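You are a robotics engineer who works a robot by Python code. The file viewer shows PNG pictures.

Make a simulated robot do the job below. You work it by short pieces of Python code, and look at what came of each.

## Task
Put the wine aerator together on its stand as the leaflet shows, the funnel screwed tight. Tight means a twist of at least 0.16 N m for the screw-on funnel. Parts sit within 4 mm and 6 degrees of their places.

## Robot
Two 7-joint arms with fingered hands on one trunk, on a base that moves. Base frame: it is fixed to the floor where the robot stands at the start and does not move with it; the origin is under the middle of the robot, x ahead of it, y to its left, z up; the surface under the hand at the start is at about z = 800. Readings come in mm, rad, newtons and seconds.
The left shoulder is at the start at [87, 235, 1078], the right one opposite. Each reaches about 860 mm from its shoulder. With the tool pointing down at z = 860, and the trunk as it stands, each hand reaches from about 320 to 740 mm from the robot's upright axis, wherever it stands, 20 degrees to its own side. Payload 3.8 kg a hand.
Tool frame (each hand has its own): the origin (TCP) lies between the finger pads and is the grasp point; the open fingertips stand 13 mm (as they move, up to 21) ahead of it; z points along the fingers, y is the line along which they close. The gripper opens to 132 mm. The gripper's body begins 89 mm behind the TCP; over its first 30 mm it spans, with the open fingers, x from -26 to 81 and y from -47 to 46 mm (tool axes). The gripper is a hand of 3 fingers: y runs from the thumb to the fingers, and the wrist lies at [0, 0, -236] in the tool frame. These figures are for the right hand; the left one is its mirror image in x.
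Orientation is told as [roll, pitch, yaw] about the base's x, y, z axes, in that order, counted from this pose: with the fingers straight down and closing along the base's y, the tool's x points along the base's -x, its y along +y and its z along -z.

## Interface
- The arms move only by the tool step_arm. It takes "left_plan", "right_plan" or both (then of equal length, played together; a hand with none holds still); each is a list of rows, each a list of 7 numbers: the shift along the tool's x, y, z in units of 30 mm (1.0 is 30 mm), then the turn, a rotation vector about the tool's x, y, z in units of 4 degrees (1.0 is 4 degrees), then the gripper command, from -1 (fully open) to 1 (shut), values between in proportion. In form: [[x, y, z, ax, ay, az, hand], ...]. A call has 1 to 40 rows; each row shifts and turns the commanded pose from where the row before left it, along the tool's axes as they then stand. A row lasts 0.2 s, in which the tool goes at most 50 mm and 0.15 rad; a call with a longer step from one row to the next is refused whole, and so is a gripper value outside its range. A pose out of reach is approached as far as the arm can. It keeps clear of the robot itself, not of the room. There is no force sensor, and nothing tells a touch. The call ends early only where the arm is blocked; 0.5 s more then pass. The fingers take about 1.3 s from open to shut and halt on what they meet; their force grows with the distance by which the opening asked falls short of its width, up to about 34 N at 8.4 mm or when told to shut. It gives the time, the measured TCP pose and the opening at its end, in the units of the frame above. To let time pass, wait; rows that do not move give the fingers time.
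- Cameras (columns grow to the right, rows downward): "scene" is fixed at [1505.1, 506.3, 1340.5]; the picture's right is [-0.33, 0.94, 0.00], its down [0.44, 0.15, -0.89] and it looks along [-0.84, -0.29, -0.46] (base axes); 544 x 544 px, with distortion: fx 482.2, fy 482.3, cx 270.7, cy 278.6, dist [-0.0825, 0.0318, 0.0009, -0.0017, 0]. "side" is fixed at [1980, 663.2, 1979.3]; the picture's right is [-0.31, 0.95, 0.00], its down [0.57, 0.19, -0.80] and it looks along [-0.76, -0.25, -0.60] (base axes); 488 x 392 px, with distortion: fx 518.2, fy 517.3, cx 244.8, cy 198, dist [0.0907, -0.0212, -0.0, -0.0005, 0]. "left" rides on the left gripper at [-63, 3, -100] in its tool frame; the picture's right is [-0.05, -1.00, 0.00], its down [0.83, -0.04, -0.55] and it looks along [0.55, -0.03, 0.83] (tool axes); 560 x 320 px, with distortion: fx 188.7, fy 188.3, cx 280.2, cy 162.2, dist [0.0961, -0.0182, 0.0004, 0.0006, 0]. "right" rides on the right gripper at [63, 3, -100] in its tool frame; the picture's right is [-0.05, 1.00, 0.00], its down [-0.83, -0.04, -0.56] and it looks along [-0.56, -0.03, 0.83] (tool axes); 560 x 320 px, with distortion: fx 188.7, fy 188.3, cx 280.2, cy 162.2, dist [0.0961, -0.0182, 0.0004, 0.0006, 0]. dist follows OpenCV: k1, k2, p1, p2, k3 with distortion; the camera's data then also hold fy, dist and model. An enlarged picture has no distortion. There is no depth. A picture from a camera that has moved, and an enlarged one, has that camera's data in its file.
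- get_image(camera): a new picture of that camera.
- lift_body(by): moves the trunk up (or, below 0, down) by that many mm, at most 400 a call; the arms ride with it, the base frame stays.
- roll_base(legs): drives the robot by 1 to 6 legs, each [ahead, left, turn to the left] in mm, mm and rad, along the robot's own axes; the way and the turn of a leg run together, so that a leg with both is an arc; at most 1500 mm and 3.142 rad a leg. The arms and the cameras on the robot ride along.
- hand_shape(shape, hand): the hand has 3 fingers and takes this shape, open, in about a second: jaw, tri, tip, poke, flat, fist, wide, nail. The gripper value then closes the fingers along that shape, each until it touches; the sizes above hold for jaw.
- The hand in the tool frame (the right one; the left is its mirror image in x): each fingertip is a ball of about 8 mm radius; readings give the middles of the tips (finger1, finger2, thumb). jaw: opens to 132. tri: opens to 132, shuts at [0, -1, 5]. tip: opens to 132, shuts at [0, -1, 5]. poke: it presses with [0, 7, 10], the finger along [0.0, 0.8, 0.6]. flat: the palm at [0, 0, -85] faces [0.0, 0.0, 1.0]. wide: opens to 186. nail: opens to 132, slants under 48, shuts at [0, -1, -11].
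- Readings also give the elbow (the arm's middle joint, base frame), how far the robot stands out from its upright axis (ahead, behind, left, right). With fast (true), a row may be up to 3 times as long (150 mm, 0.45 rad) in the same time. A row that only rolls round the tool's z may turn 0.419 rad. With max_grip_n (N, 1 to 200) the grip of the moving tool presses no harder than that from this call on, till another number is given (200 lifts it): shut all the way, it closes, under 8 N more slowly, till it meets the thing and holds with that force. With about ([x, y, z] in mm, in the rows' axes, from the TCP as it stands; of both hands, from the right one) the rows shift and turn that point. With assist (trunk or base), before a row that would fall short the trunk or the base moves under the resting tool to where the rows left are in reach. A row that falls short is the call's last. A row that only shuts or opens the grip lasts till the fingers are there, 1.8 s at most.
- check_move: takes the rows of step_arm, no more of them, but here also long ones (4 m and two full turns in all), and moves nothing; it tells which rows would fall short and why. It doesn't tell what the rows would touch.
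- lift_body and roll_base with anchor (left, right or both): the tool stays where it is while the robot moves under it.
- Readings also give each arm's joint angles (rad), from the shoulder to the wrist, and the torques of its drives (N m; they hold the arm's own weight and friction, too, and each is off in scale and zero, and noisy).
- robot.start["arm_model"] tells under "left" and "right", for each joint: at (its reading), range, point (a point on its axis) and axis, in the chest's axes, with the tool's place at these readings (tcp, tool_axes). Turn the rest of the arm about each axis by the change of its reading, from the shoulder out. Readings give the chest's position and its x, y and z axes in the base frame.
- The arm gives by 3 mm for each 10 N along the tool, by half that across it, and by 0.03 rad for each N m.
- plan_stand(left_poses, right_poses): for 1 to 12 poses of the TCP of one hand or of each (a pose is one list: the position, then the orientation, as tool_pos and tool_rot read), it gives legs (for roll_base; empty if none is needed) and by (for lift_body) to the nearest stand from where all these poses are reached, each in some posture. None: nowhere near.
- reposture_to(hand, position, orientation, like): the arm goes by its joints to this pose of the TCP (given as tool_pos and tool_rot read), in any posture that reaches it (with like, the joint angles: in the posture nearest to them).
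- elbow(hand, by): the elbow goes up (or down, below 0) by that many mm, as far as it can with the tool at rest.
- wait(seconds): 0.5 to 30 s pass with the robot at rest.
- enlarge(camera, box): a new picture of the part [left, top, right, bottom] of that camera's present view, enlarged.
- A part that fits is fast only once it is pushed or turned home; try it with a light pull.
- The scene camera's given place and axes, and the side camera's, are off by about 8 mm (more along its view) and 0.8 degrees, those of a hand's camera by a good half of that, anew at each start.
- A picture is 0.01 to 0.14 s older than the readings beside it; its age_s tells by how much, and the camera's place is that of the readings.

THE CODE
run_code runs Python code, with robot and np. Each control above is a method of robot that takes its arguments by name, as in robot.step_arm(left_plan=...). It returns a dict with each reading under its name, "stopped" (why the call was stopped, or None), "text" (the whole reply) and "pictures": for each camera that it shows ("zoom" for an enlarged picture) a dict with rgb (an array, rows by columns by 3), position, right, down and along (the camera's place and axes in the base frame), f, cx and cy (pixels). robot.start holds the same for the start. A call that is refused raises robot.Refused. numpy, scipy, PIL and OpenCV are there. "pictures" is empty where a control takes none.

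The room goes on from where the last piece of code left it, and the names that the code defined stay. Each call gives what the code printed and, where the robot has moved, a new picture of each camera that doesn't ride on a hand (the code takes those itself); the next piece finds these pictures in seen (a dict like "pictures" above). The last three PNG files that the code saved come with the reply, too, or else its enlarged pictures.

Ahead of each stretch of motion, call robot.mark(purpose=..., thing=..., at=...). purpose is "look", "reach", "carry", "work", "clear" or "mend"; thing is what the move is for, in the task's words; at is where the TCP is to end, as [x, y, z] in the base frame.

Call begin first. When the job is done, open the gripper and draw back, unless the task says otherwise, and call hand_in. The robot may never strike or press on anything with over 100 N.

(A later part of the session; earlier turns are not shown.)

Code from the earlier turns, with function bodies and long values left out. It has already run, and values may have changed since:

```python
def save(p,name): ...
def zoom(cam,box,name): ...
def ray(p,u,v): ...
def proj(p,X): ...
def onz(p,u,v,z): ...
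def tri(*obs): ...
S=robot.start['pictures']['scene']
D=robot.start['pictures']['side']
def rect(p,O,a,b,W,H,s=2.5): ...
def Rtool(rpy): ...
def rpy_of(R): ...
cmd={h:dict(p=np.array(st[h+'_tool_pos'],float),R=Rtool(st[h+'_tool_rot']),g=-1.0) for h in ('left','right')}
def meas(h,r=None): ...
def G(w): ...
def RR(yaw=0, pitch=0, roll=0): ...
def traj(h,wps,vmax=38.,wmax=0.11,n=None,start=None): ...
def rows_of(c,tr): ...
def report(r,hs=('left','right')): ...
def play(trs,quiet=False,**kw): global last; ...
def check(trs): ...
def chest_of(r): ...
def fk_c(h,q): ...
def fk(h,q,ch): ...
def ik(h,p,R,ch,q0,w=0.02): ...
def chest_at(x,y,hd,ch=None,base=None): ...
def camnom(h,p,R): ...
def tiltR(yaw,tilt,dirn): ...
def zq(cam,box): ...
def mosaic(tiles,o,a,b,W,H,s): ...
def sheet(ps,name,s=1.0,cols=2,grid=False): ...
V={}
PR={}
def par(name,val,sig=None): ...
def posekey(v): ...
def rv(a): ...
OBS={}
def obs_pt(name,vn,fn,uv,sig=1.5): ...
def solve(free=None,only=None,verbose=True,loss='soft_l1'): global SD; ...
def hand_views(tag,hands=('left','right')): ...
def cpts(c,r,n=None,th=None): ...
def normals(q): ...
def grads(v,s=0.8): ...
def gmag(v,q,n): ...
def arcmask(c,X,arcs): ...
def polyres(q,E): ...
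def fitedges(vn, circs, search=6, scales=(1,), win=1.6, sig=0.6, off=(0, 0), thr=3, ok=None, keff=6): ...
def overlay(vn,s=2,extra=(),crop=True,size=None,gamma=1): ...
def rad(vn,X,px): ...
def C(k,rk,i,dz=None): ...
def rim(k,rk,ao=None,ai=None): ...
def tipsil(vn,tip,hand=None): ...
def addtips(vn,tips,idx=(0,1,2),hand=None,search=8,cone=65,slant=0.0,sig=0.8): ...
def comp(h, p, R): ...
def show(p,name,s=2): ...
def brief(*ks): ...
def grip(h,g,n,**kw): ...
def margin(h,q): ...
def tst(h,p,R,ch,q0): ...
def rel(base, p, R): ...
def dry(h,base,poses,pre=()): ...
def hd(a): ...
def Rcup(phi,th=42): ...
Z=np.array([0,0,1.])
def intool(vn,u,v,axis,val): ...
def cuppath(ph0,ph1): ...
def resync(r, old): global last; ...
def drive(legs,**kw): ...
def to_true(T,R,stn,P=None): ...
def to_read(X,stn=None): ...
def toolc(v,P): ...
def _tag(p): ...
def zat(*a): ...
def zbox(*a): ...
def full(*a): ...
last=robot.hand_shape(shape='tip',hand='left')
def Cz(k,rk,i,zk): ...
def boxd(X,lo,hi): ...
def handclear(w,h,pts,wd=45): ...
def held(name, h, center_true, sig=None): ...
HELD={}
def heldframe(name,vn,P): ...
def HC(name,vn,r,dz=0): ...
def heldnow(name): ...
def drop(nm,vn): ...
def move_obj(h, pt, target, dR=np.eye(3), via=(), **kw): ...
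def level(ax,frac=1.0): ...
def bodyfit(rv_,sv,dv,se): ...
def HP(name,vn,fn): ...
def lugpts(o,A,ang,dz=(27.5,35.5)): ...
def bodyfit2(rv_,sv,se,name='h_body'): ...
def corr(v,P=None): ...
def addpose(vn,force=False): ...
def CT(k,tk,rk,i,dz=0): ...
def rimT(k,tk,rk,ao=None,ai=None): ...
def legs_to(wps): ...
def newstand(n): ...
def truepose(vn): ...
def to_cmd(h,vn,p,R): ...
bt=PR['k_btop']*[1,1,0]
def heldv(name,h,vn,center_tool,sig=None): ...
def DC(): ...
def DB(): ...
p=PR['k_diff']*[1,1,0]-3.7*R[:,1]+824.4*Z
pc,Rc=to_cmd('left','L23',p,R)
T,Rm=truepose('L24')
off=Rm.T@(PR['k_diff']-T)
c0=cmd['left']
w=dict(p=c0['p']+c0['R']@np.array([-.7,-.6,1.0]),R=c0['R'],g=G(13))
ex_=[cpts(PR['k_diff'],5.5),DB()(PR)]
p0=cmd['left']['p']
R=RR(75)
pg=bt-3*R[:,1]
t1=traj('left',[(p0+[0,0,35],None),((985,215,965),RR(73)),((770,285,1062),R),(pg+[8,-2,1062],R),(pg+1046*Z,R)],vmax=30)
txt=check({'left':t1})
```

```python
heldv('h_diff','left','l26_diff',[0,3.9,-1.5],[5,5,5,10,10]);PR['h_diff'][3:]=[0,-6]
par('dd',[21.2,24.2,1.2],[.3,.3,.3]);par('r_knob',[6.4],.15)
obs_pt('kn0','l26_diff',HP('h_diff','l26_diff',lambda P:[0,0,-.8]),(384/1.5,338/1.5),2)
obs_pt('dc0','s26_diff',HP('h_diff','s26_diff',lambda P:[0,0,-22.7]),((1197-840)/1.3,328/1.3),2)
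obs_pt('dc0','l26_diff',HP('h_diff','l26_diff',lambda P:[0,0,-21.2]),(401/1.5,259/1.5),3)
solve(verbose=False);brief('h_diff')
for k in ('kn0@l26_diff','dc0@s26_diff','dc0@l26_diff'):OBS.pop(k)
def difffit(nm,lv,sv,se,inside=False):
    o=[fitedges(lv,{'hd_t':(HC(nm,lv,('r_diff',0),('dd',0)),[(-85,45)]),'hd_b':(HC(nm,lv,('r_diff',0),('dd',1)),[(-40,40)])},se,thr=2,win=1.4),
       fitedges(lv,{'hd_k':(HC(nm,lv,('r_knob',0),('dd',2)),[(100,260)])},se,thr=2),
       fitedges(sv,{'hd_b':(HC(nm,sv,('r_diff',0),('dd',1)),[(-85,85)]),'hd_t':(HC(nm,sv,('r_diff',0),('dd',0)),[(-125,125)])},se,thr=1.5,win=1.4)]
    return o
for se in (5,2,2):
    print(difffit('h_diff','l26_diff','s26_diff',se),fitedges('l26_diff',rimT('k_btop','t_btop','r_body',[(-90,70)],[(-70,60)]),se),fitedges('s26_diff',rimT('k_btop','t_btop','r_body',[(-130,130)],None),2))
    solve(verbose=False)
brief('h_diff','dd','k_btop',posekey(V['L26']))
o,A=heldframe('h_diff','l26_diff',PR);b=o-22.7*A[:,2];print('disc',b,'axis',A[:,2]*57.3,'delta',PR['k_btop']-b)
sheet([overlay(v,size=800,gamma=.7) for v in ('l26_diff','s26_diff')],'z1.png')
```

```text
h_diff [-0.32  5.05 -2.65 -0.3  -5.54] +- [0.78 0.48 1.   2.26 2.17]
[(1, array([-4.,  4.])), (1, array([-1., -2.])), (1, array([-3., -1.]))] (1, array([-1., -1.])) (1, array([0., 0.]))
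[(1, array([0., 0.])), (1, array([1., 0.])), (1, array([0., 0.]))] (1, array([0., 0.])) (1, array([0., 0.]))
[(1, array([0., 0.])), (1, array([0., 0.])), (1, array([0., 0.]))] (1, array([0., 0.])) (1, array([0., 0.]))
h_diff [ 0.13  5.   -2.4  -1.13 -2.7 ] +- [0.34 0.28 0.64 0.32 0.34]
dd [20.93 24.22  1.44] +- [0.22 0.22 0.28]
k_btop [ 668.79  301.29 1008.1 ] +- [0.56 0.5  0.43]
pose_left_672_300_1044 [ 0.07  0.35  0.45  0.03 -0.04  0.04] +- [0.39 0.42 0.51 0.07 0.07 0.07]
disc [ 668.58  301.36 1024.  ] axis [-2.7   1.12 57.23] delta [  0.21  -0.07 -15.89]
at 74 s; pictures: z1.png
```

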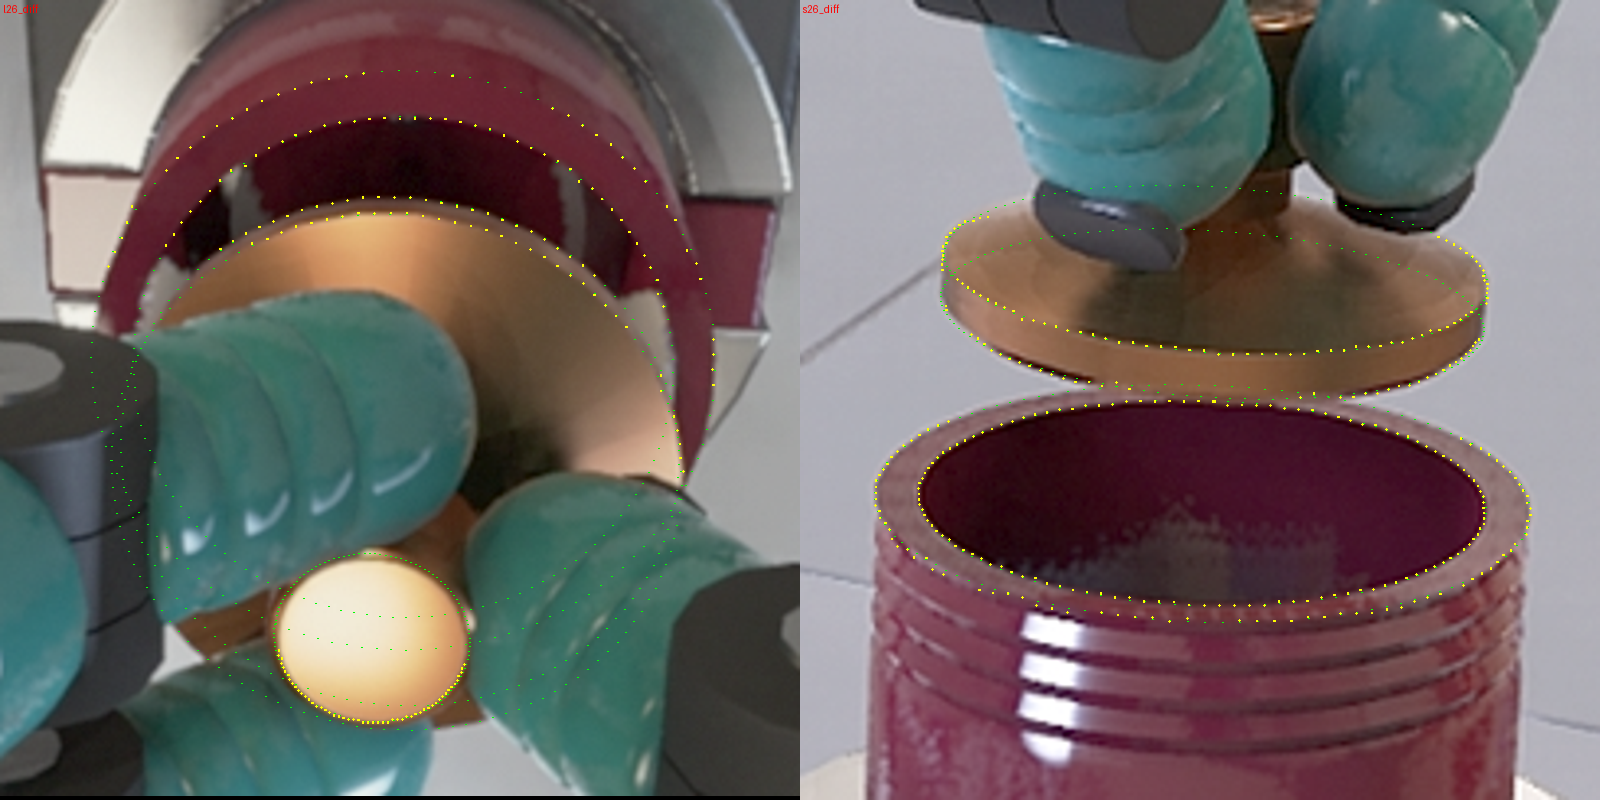

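```python
move_obj('left',b,np.r_[PR['k_btop'][:2],PR['k_btop'][2]+4.5],level(A[:,2]),vmax=6,wmax=.03)
full('left','L27');addpose('L27');Tt,Rt=truepose('L27')
V['l27_diff']=zat('left',corr(V['L27']),Tt-[0,0,25],38)
V['s27_diff']=zat('scene',corr(S),Tt-[0,0,20],76)
heldv('h_diff2','left','l27_diff',PR['h_diff'][:3],[1,1,1,2,2]);HELD['h_diff2']=HELD['h_diff'];par('h_diff2',PR['h_diff'],[.7,.7,.7,1.5,1.5])
for se in (5,2):
    print(difffit('h_diff2','l27_diff','s27_diff',min(se,3)),fitedges('l27_diff',rimT('k_btop','t_btop','r_body',[(-80,50)],[(-40,30)]),se),fitedges('s27_diff',rimT('k_btop','t_btop','r_body',[(-110,110)],[(-80,80)]),2))
    solve(verbose=False)
brief('h_diff2','k_btop',posekey(V['L27']))
o,A=heldframe('h_diff2','l27_diff',PR);b=o-22.7*A[:,2];print('disc',b,'axis',A[:,2]*57.3,'delta',PR['k_btop']-b,'tcp',truepose('L27')[0])
sheet([overlay(v,size=800,gamma=.7) for v in ('l27_diff','s27_diff')],'z1.png')
```

```text
t 75.1 stopped None
left [ 673.4  299.7 1033.9] [ 3.15 -0.11 74.94] w 2.0 err [ 0.52 -0.61 -0.52] [-0.19  0.32 -0.05] 
   q [2.368, 0.791, -1.449, 1.182, -1.183, 1.686, 2.644] tau [17.11, 2.69, 5.07, -1.81, -0.15, 0.14, 0.05] elb [963.8, 390.5, 1212.9]
[(1, array([0., 0.])), (1, array([0., 0.])), (1, array([-3., -2.]))] (1, array([ 0., -5.])) (1, array([0., 0.]))
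[(1, array([0., 0.])), (1, array([0., 0.])), (1, array([0., 0.]))] (1, array([0., 0.])) (1, array([0., 0.]))
h_diff2 [-0.    4.99 -2.55 -1.44 -2.37] +- [0.3  0.26 0.45 0.32 0.32]
k_btop [ 668.9   301.3  1008.06] +- [0.54 0.5  0.38]
pose_left_673_300_1034 [-0.86 -0.41 -0.34  0.01  0.02  0.02] +- [0.32 0.36 0.36 0.07 0.07 0.07]
disc [ 668.23  300.19 1013.69] axis [ 0.52  0.51 57.3 ] delta [ 0.68  1.12 -5.63] tcp [ 673.11  299.14 1033.56]
at 75 s; pictures: scene, side, z1.png
```

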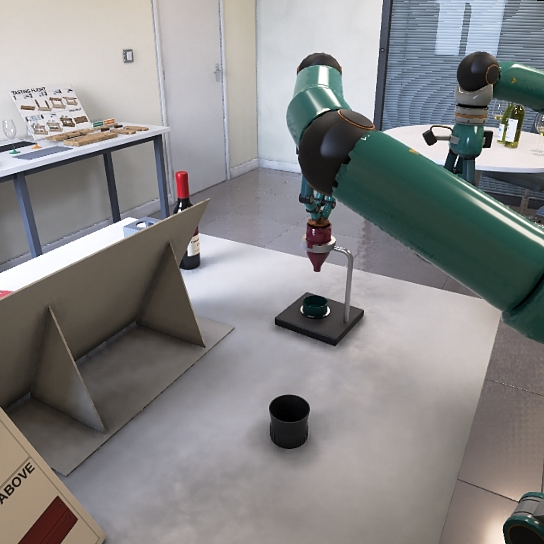

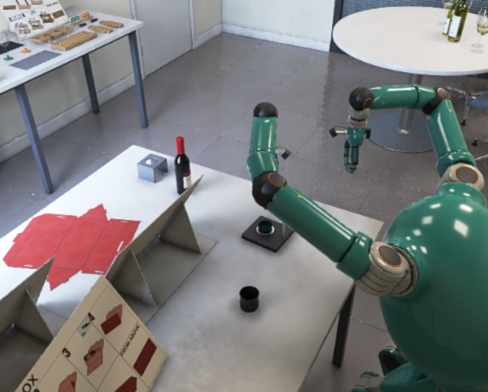

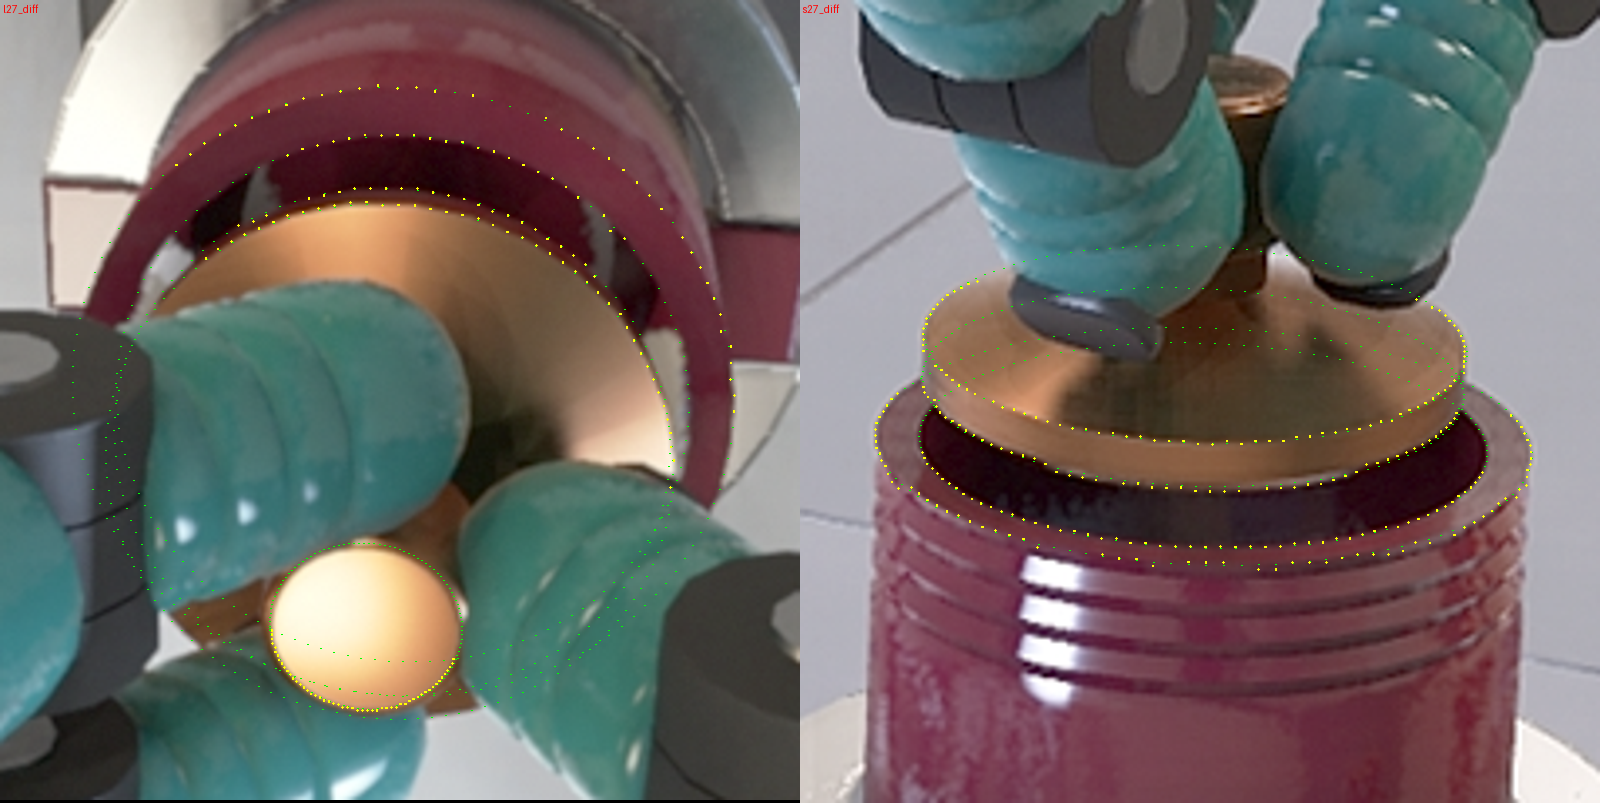

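```python
c0=cmd['left']
play({'left':[dict(p=c0['p']+[.7,1.1,-d],R=c0['R'],g=1.0) for d in (1.,3.,6.,9.,10.5)]})
full('left','L28');addpose('L28');Tt,Rt=truepose('L28')
V['l28_diff']=zat('left',corr(V['L28']),Tt-[0,0,20],38)
V['s28_diff']=zat('scene',corr(S),Tt-[0,0,15],76)
ex_=[cpts(PR['k_btop'],20.35),cpts(PR['k_btop']+[0,0,22],8)]
sheet([overlay(v,size=750,gamma=.7,extra=ex_) for v in ('l28_diff','s28_diff')],'z1.png')
```

```text
t 76.5 stopped None
left [ 673.8  301.4 1023.7] [ 3.09 -0.11 75.  ] w 2.0 err [ 0.22 -0.01 -0.22] [-0.21  0.26  0.01] 
   q [2.353, 0.801, -1.452, 1.216, -1.19, 1.665, 2.66] tau [16.77, 3.55, 5.07, -1.81, -0.09, 0.13, 0.07] elb [965.0, 391.6, 1207.5]
at 76 s; pictures: scene, side, z1.png
```

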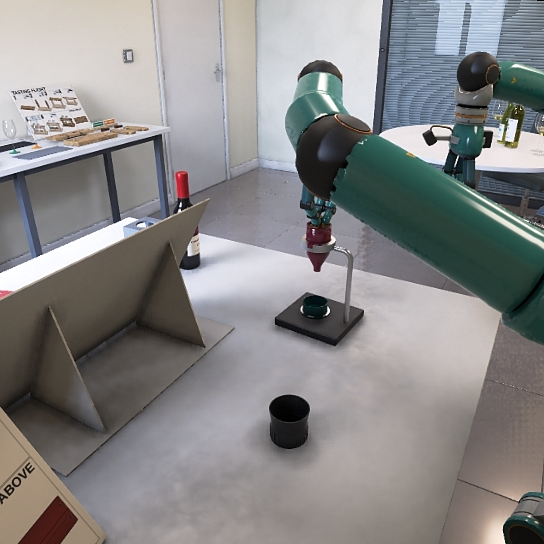

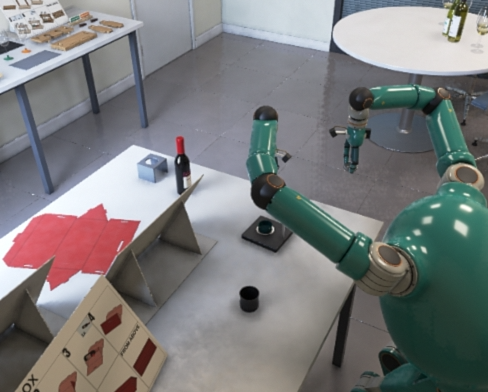

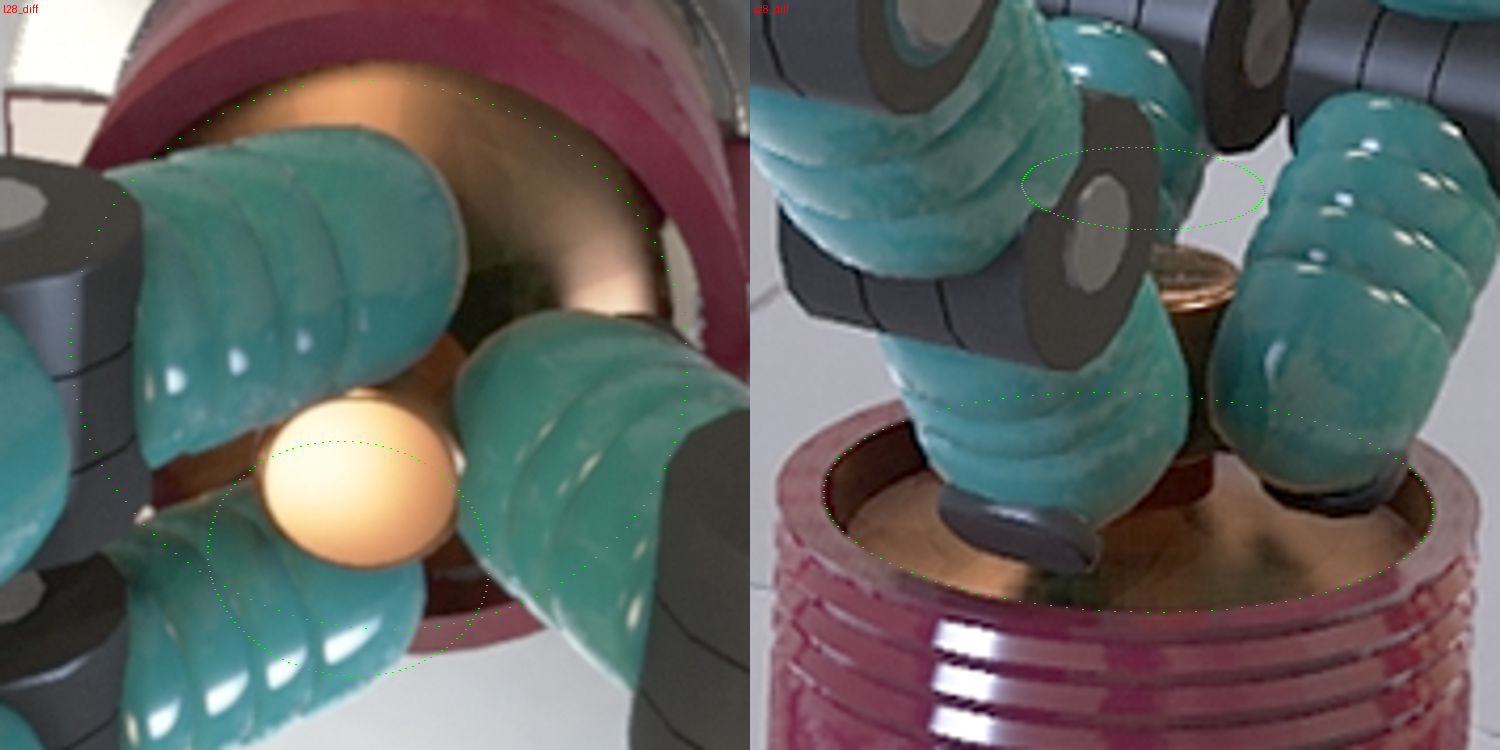

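```python
robot.mark(purpose='clear',thing='diffuser',at=[678,298,1075])
c0=cmd['left']
play({'left':[dict(p=c0['p'],R=c0['R'],g=G(16))]},quiet=True)
play({'left':traj('left',[(c0['p']+[1,0,18],None,G(24)),(c0['p']+[8,-8,52],RR(76),G(50))],vmax=24)})
full('left','L29');addpose('L29')
V['l29_diff']=zat('left',corr(V['L29']),PR['k_btop']-[0,0,15],34)
V['s29_diff']=zat('scene',corr(S),PR['k_btop']-[0,0,15],76)
fitedges('l29_diff',rimT('k_btop','t_btop','r_body'),8);solve(verbose=False);brief('k_btop')
k=PR['k_btop']
ex_=[cpts(k-[0,0,34-3.2],19.4),cpts(k-[0,0,34-23.2],6.4)]
sheet([overlay(v,size=750,gamma=.6,extra=ex_) for v in ('l29_diff','s29_diff')],'z1.png')
```

```text
t 78.8 stopped None
left [ 682.9  291.9 1075.3] [ 0.4   0.11 75.97] w 47.4 err [ 1.32 -1.51 -0.62] [-0.01  0.42 -0.03] 
   q [2.438, 0.752, -1.452, 1.049, -1.183, 1.805, 2.594] tau [17.88, 2.66, 4.79, -1.82, -0.13, 0.28, 0.02] elb [948.1, 404.5, 1230.5]
k_btop [ 668.92  301.31 1008.11] +- [0.53 0.49 0.38]
at 79 s; pictures: scene, side, z1.png
```

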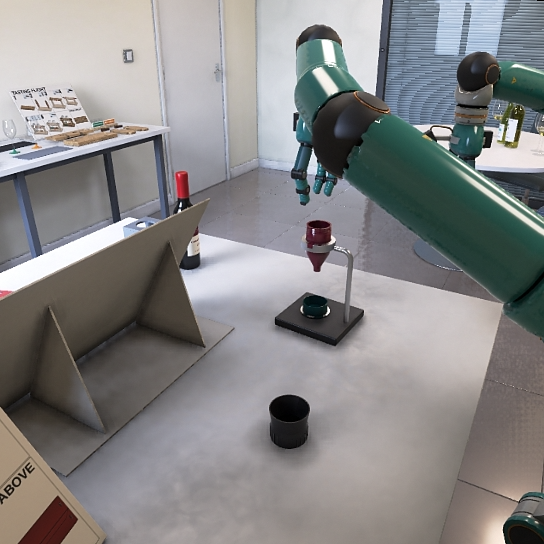

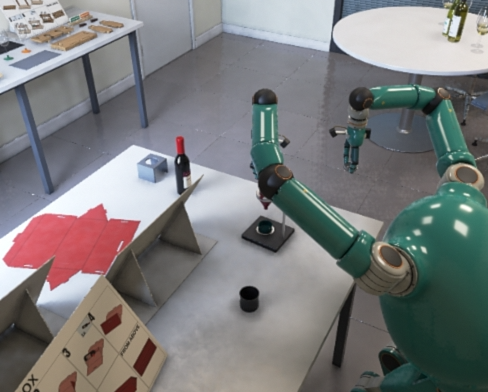

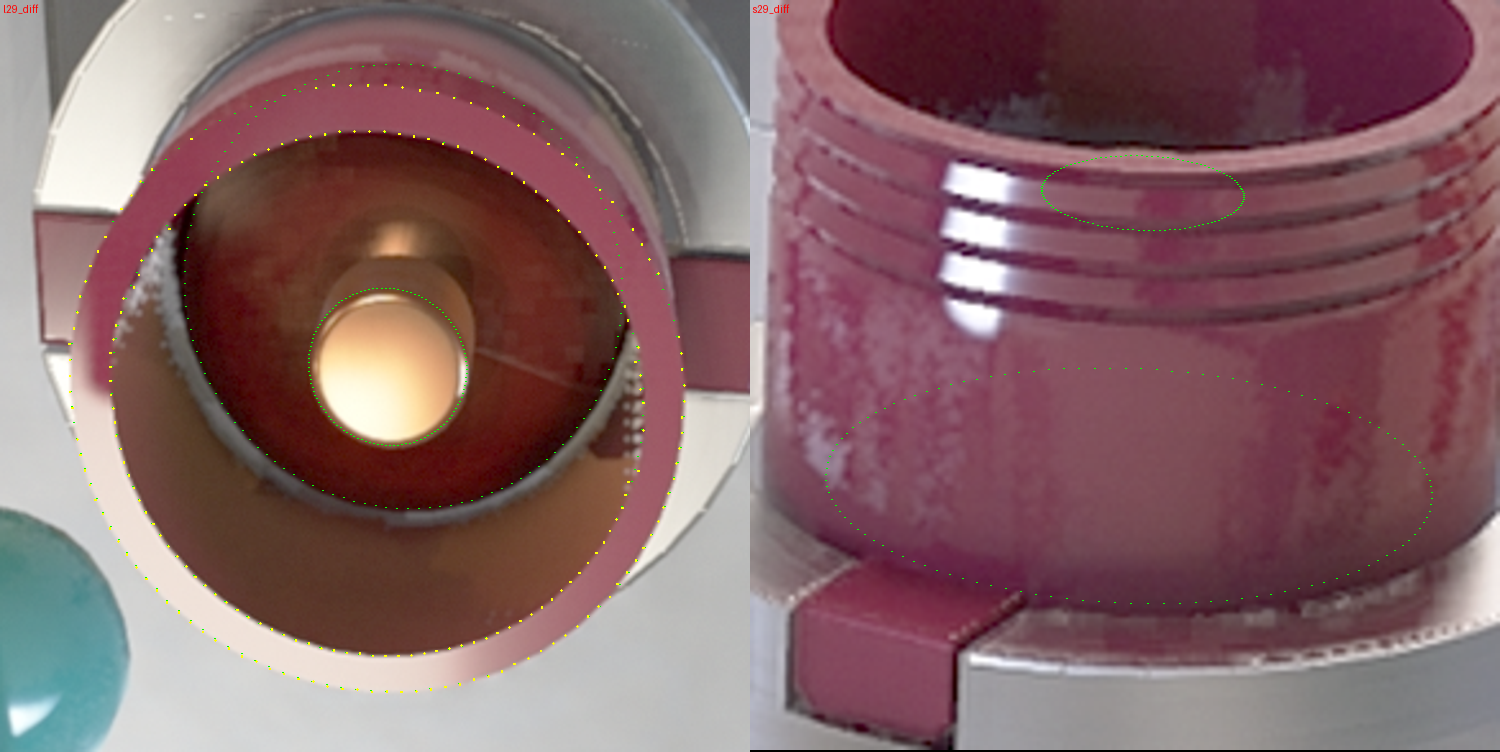

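```python
fu=PR['k_func']*[1,1,0];bt=PR['k_btop']*[1,1,0];Rf=RR(84)
tl=traj('left',[((780,305,1065),RR(79),G(60)),(fu+[-25,-5,940],Rf,G(80)),(fu-.7*Rf[:,1]+882*Z,Rf,G(82))],vmax=36)
o,A=heldframe('h_sv1','r21_sieve',PR);Tq,Rq=truepose('R21')
full('right','R29');addpose('R29');Tn,Rn=truepose('R29');o=Tn+Rn@Rq.T@(o-Tq);A=Rn@Rq.T@A
dR=level(A[:,2]);off=dR@(cmd['right']['p']-o);Rr=dR@cmd['right']['R']
tr=[dict(cmd['right'])]*3+traj('right',[(np.array([590,420,1050])+off,Rr),(bt+[-6,9,1049]+off,Rr),(bt+1036*Z+off,Rr)],vmax=30)
txt=check({'left':tl,'right':tr});print(len(tl),len(tr),txt)
if 'short' not in txt:
    robot.mark(purpose='carry',thing='sieve',at=[669,301,1021])
    play({'left':tl,'right':tr})
    full('right','R30');addpose('R30');Tt,Rt=truepose('R30');full('left','L30');addpose('L30')
    V['r30_sieve']=zat('right',corr(V['R30']),Tt-[0,0,18],42)
    V['s30_sieve']=zat('scene',corr(S),Tt-[0,0,20],76)
    V['d30_sieve']=zat('side',corr(D),Tt-[0,0,20],110)
    show(V['L30'],'left.png')
    sheet([overlay('r30_sieve',crop=False,s=1.4,gamma=.7),overlay('s30_sieve',crop=False,s=1.0),overlay('d30_sieve',crop=False,s=1.2)],'z1.png')
```

```text
13 15 every row is in reach
left fingertips at the last pose, as now bent (base frame): [[963.0, 363.0, 874.0], [960.0, 339.0, 874.0], [1027.0, 344.0, 875.0]]
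right fingertips at the last pose, as now bent (base frame): [[647.0, 281.0, 1034.0], [641.0, 304.0, 1033.0], [693.0, 307.0, 1034.0]]
t 82.1 stopped None
left [993.9 348.2 880.5] [ 0.11  0.23 83.94] w 81.2 err [-0.23 -0.4  -1.5 ] [-0.22  0.14 -0.06] 
   q [2.028, 1.78, -1.578, 2.189, -1.386, 1.372, 2.693] tau [9.15, 1.25, 5.3, -1.5, -0.08, 0.3, -0.01] elb [1261.3, 474.4, 1169.7]
right [ 668.3  301.1 1036.3] [  0.92   0.57 106.4 ] w 34.7 err [-5.13  1.27 -4.91] [ 0.14 -0.15 -0.38] 
   q [2.384, 0.375, -1.342, 0.75, -1.332, 1.792, -1.339] tau [23.58, 9.54, 3.18, -0.28, -0.17, -0.03, 0.02] elb [552.4, 566.7, 1200.4]
at 82 s; pictures: scene, side, left.png, z1.png
```

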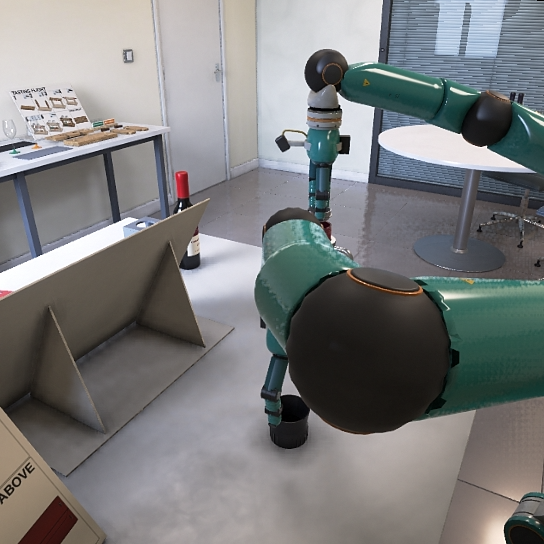

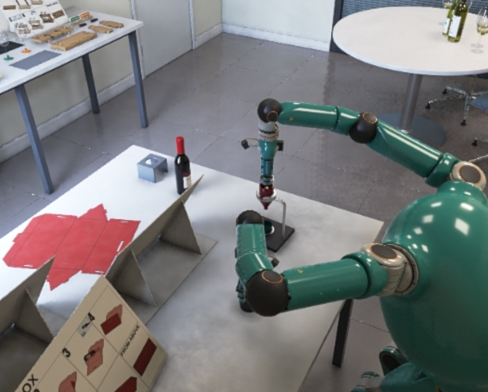

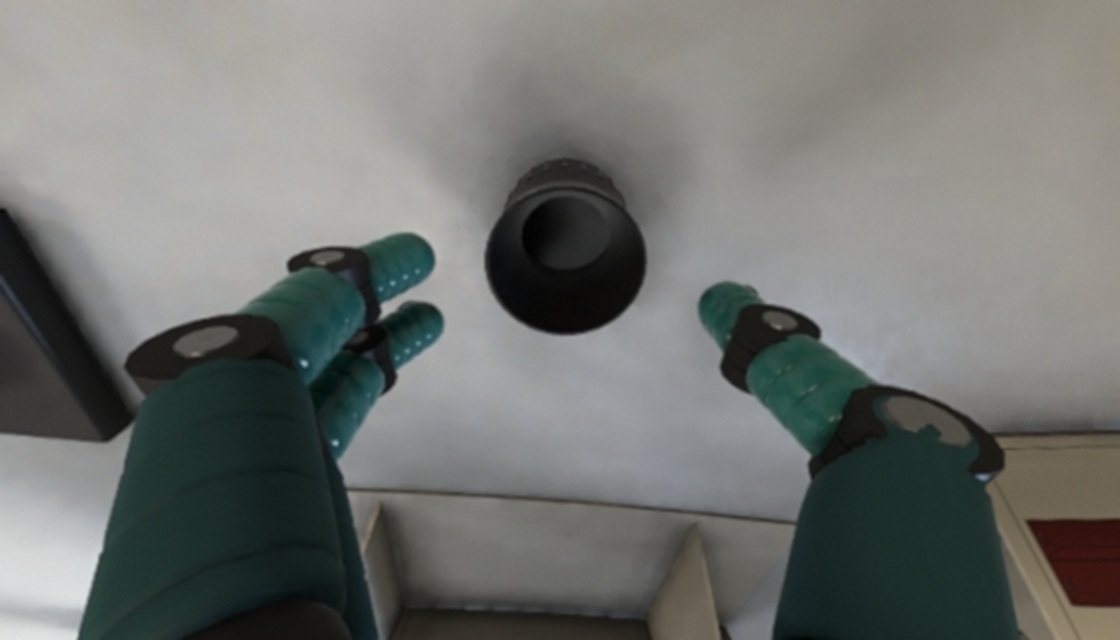

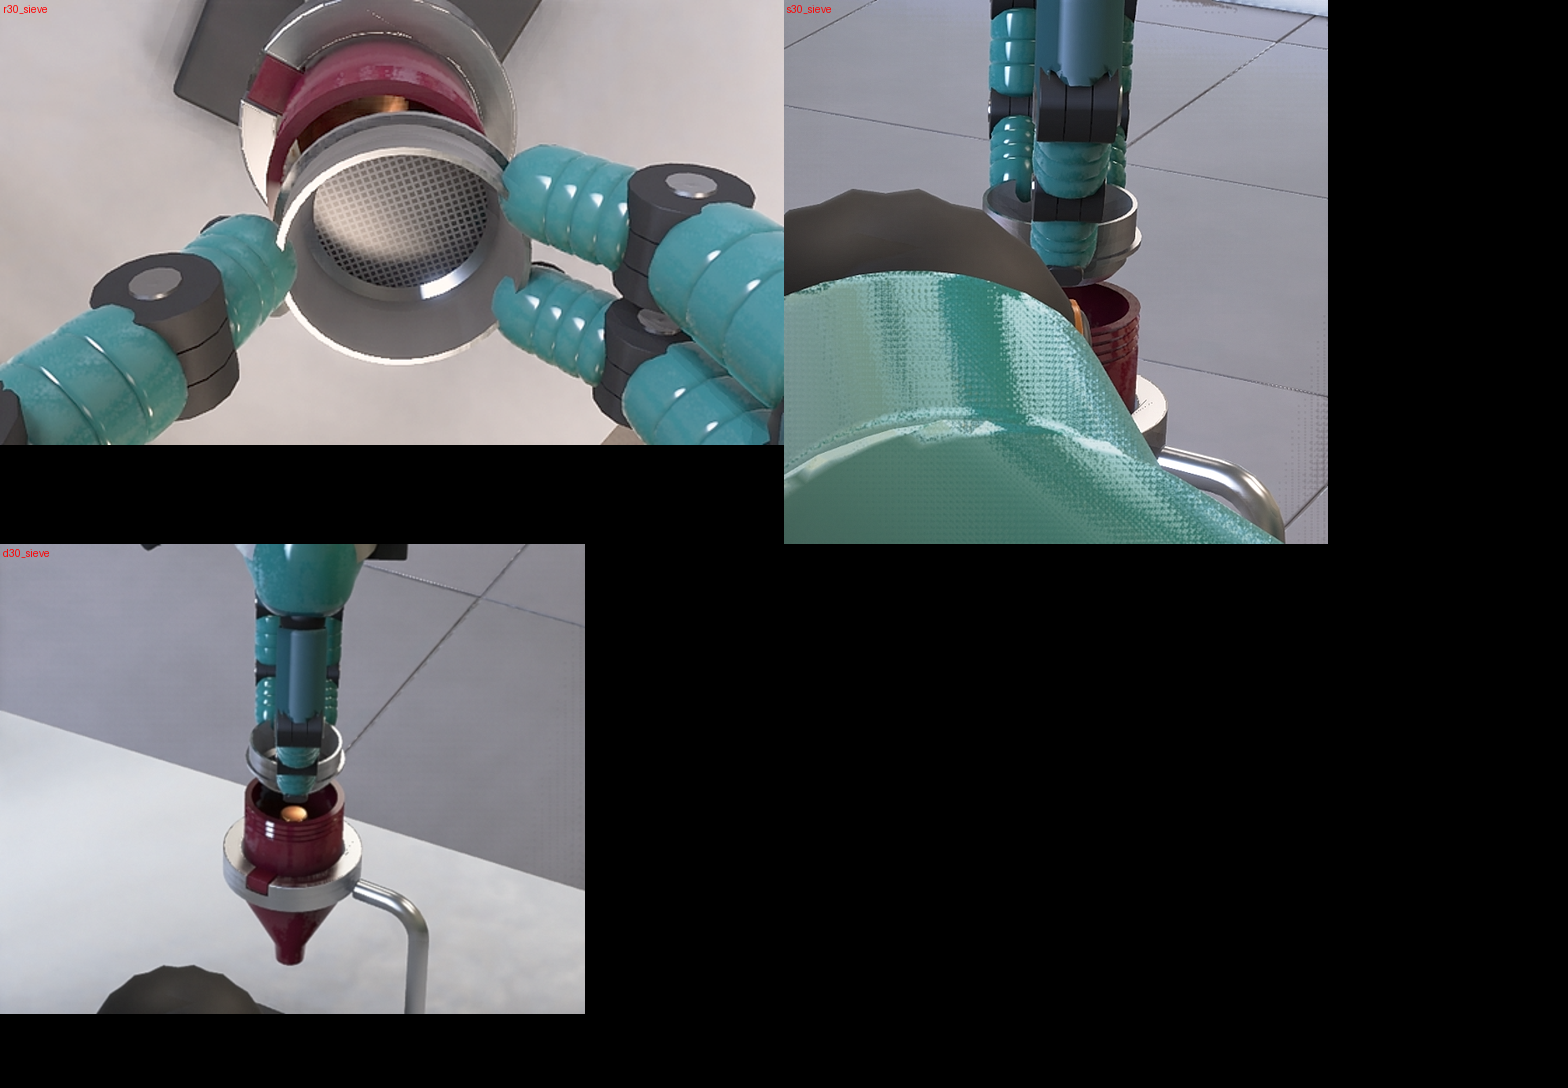

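```python
V['l30_fun']=zat('left',corr(V['L30']),PR['k_func']-[0,0,15],46)
par('r_skirt',[27.3],1)
def FB(): return lambda P:cpts(np.r_[P['k_func'][:2],P['zt'][0]],P['r_skirt'][0])
par('h_sv2',PR['h_sv1'],[1,1,1,2,2]);HELD['h_sv2']=HELD['h_sv1']
def svfit(nm,rv_,sv_,se):
    return [fitedges(rv_,{'hs_o':(HC(nm,rv_,('r_sieve',0)),[(-50,50),(130,230)]),'hs_i':(HC(nm,rv_,('r_sieve',1)),[(-50,50),(130,230)])},se,thr=2),
        fitedges(rv_,{'hs_f':(HC(nm,rv_,('r_flange',0),('r_flange',1)),[(-55,55)])},min(se,3),thr=2),
        fitedges(sv_,{'hs_o':(HC(nm,sv_,('r_sieve',0)),[(85,135),(215,270)]),'hs_i':(HC(nm,sv_,('r_sieve',1)),[(40,80),(280,320)])},se,thr=2)]
for se in (6,2):
    print(fitedges('l30_fun',rim('k_func','r_fun'),se),fitedges('l30_fun',{'fb':(FB(),[(-60,60)])},se),fitedges('s_fun',{'fb':(FB(),[(-60,60)])},se))
    print(svfit('h_sv2','r30_sieve','s30_sieve',se),fitedges('r30_sieve',rimT('k_btop','t_btop','r_body',[(-90,50)],[(-70,30)]),se),fitedges('r30_sieve',{'k_ringc_o':(C('k_ringc','r_ring',0),[(-40,60),(-110,-80)])},se))
    solve(verbose=False)
brief('h_sv2','k_btop','k_func','r_skirt',posekey(V['R30']))
o,A=heldframe('h_sv2','r30_sieve',PR);b=o-15*A[:,2];print('sieve plug',b,'axis',A[:,2]*57.3,'delta',PR['k_btop']-b)
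prof=[cpts(np.r_[PR['k_func'][:2],z],r) for z,r in ((818,27.3),(827,25.5))]
sheet([overlay('r30_sieve',size=600,gamma=.8),overlay('s30_sieve',size=600),overlay('l30_fun',size=600,gamma=.5),overlay('r1_cup',size=600,gamma=.5,extra=prof),overlay('s_fun',size=600,gamma=.5,extra=prof)],'z1.png',cols=3)
```

```text
(1, array([0., 2.])) (1, array([-1., -2.])) (1, array([0., 4.]))
[(1, array([-1.,  0.])), (1, array([-2., -2.])), (1, array([ 3., -6.]))] (1, array([-5., -4.])) (1, array([-6., -4.]))
(1, array([0., 0.])) (1, array([0., 0.])) (1, array([0., 0.]))
[(1, array([0., 0.])), (1, array([ 0., -1.])), (1, array([-2., -2.]))] (1, array([1., 0.])) (1, array([ 1., -1.]))
h_sv2 [ 0.63  1.24  0.58  0.87 -0.07] +- [0.27 0.29 0.42 0.29 0.2 ]
k_btop [ 669.03  301.18 1007.93] +- [0.51 0.47 0.35]
k_func [993.5  348.48 851.49] +- [0.61 0.64 0.4 ]
r_skirt [28.14] +- [0.1]
pose_right_668_301_1036 [-1.41 -0.57  1.13  0.11  0.07 -0.09] +- [0.41 0.37 0.31 0.09 0.07 0.07]
sieve plug [ 666.13  299.44 1021.88] axis [ 0.1   0.72 57.3 ] delta [  2.9    1.74 -13.95]
at 82 s; pictures: z1.png
```

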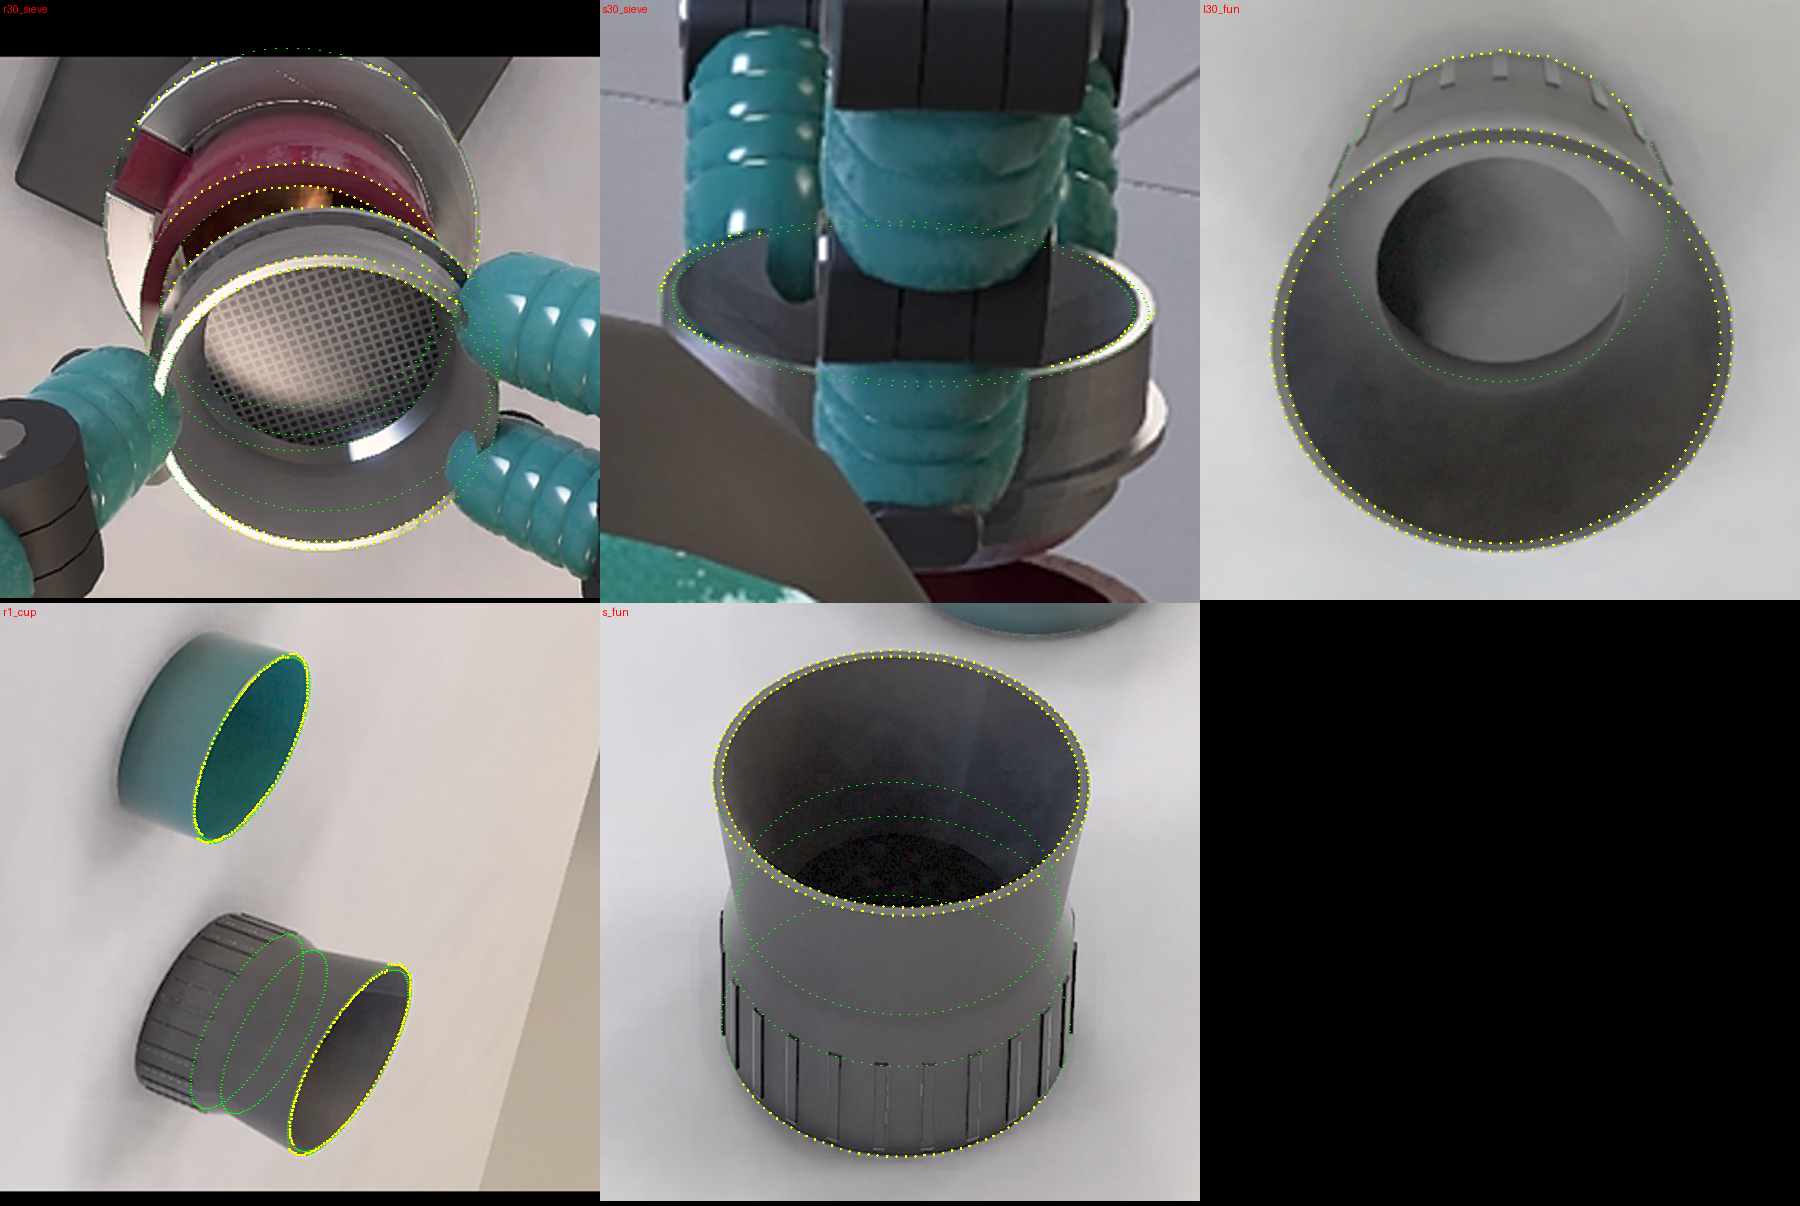

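```python
dR=level(A[:,2],.6);off=dR@(cmd['right']['p']-b);Rr=dR@cmd['right']['R']
tr=traj('right',[(np.r_[PR['k_btop'][:2],1008+7]+off,Rr)],n=6)
pc,Rc=to_cmd('left','L30',PR['k_func']*[1,1,0]-.7*Rf[:,1]+817*Z,Rf)
tl=traj('left',[(pc,Rc,G(74))],vmax=18)
play({'left':tl,'right':tr})
full('right','R31');addpose('R31');Tt,Rt=truepose('R31');full('left','L31');addpose('L31')
V['r31_sieve']=zat('right',corr(V['R31']),Tt-[0,0,15],42)
V['s31_sieve']=zat('scene',corr(S),Tt-[0,0,15],76)
V['l31_fun']=zat('left',corr(V['L31']),PR['k_func']-[0,0,15],50)
for k in ('hs_o','hs_i'): drop(k,'s30_sieve')
for se in (7,2,2):
    print(svfit('h_sv2','r31_sieve','s31_sieve',se),fitedges('r31_sieve',rimT('k_btop','t_btop','r_body',[(-70,30)],[(-1,1)]),se),fitedges('r31_sieve',{'k_ringc_o':(C('k_ringc','r_ring',0),[(-40,60),(-110,-80)])},se),fitedges('l31_fun',rim('k_func','r_fun'),se))
    solve(verbose=False)
brief('h_sv2','k_btop',posekey(V['R31']))
o,A=heldframe('h_sv2','r31_sieve',PR);b=o-15*A[:,2];print('sieve plug',b,'axis',A[:,2]*57.3,'delta',PR['k_btop']-b)
T,Rm=truepose('L31');print('funnel top in tool',Rm.T@(PR['k_func']-T))
sheet([overlay('r31_sieve',size=600,gamma=.8),overlay('s31_sieve',size=600,extra=[cpts(PR['k_btop'],23.5),cpts(PR['k_btop'],20.35)]),overlay('l31_fun',crop=False,s=1.1,gamma=.6)],'z1.png',cols=3)
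```

```text
t 83.8 stopped None
left [992.7 347.1 816.6] [-0.    0.06 84.  ] w 74.0 err [-1.54 -1.31 -3.1 ] [-0.23  0.15 -0.09] 
   q [1.941, 1.717, -1.695, 2.178, -1.511, 1.21, 2.726] tau [8.73, 2.95, 5.31, -0.66, -0.1, 0.21, 0.05] elb [1252.4, 457.0, 1156.7]
right [ 670.9  301.3 1032.4] [  0.8    0.34 106.4 ] w 34.7 err [-5.41 -0.13 -1.94] [-0.04 -0.14 -0.37] 
   q [2.368, 0.379, -1.342, 0.777, -1.33, 1.782, -1.319] tau [22.9, 9.75, 3.4, -0.47, -0.01, 0.03, -0.08] elb [550.1, 566.3, 1199.7]
[(1, array([0., 0.])), (1, array([0., 0.])), (1, array([2., 4.]))] (1, array([0., 0.])) (1, array([ 0., -1.])) (1, array([-2.,  2.]))
[(1, array([0., 0.])), (1, array([0., 0.])), (1, array([0., 0.]))] (1, array([0., 0.])) (1, array([ 1., -1.])) (1, array([0., 0.]))
[(1, array([0., 0.])), (1, array([0., 0.])), (1, array([0., 0.]))] (1, array([0., 0.])) (1, array([ 0., -1.])) (1, array([0., 0.]))
h_sv2 [ 0.41  1.23  0.95  0.9  -0.2 ] +- [0.26 0.27 0.4  0.28 0.18]
k_btop [ 669.01  301.23 1008.1 ] +- [0.5  0.47 0.36]
pose_right_671_301_1032 [-0.3   0.35 -1.78  0.09 -0.02 -0.03] +- [0.33 0.31 0.29 0.08 0.07 0.07]
sieve plug [ 669.74  300.96 1014.69] axis [-0.07  0.62 57.3 ] delta [-0.74  0.26 -6.59]
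funnel top in tool [ -1.4    0.43 -34.93]
at 84 s; pictures: scene, side, z1.png
```

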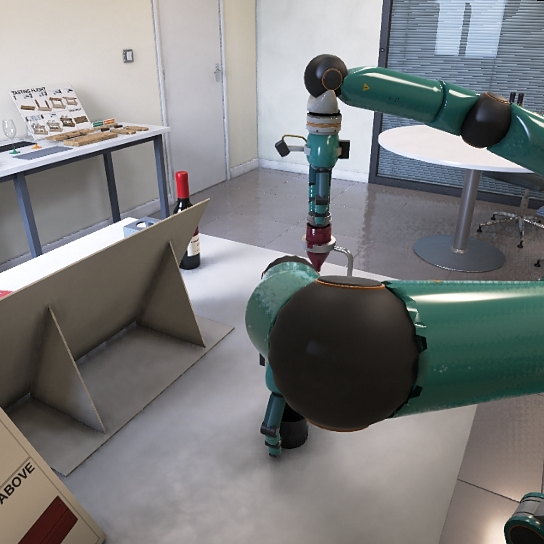

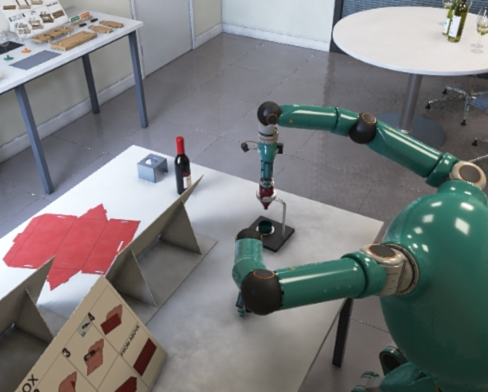

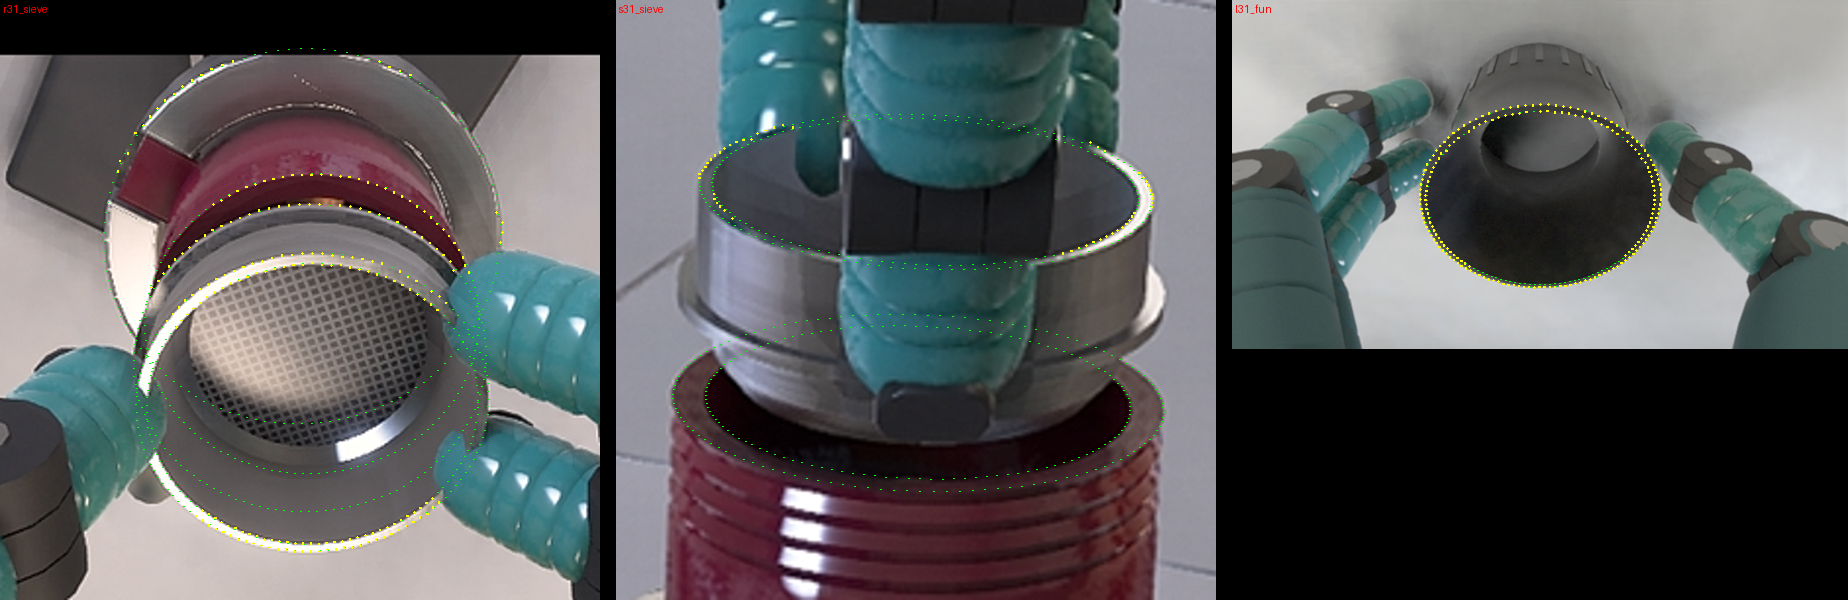

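```python
c0=cmd['right'];c1=cmd['left'];pL=c1['p']+c1['R']@np.array([-1.3,-.3,0])
tr=[dict(p=c0['p']+[-.7,.25,-d],R=c0['R'],g=1.0) for d in (1.5,4.5,7.5,9.7,10.7)]
tl=[dict(p=pL,R=c1['R'],g=g) for g in (G(68),G(63),1.,1.,1.)]
play({'left':tl,'right':tr},max_grip_n=10);print(last['left_fingertips'])
full('right','R32');addpose('R32');Tt,Rt=truepose('R32');full('left','L32');addpose('L32')
V['r32_sieve']=zat('right',corr(V['R32']),Tt-[0,0,12],42)
V['s32_sieve']=zat('scene',corr(S),Tt-[0,0,10],76)
V['l32_fun']=zat('left',corr(V['L32']),PR['k_func']-[0,0,15],50)
ex_=[cpts(PR['k_btop']+[0,0,11.3],21.3),cpts(PR['k_btop'],23.5)]
sheet([overlay('r32_sieve',size=600,gamma=.8,extra=ex_),overlay('s32_sieve',size=600,extra=ex_),overlay('l32_fun',crop=False,s=1.1,gamma=.6,extra=[cpts(PR['k_func'],29.2),FB()(PR)])],'z1.png',cols=3)
```

```text
t 85.3 stopped None
left [994.5 348.9 817.8] [-0.    0.06 84.  ] w 50.1 err [-0.17 -0.77 -1.9 ] [-0.23  0.15 -0.09] 
   q [1.943, 1.723, -1.693, 2.183, -1.511, 1.211, 2.728] tau [8.43, 1.64, 5.12, -1.16, -0.2, 0.24, 0.01] elb [1257.0, 461.8, 1156.3]
right [ 670.5  302.1 1020.4] [  0.8    0.34 106.4 ] w 34.7 err [-5.11  0.42 -3.24] [-0.04 -0.14 -0.37] 
   q [2.351, 0.387, -1.346, 0.81, -1.335, 1.765, -1.304] tau [23.64, 9.53, 3.4, -0.63, -0.05, 0.05, -0.03] elb [544.3, 567.6, 1191.0]
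[[-11.5, 34.0, 5.7], [12.6, 34.2, 4.1], [0.0, -34.1, 3.7]]
at 85 s; pictures: scene, side, z1.png
```

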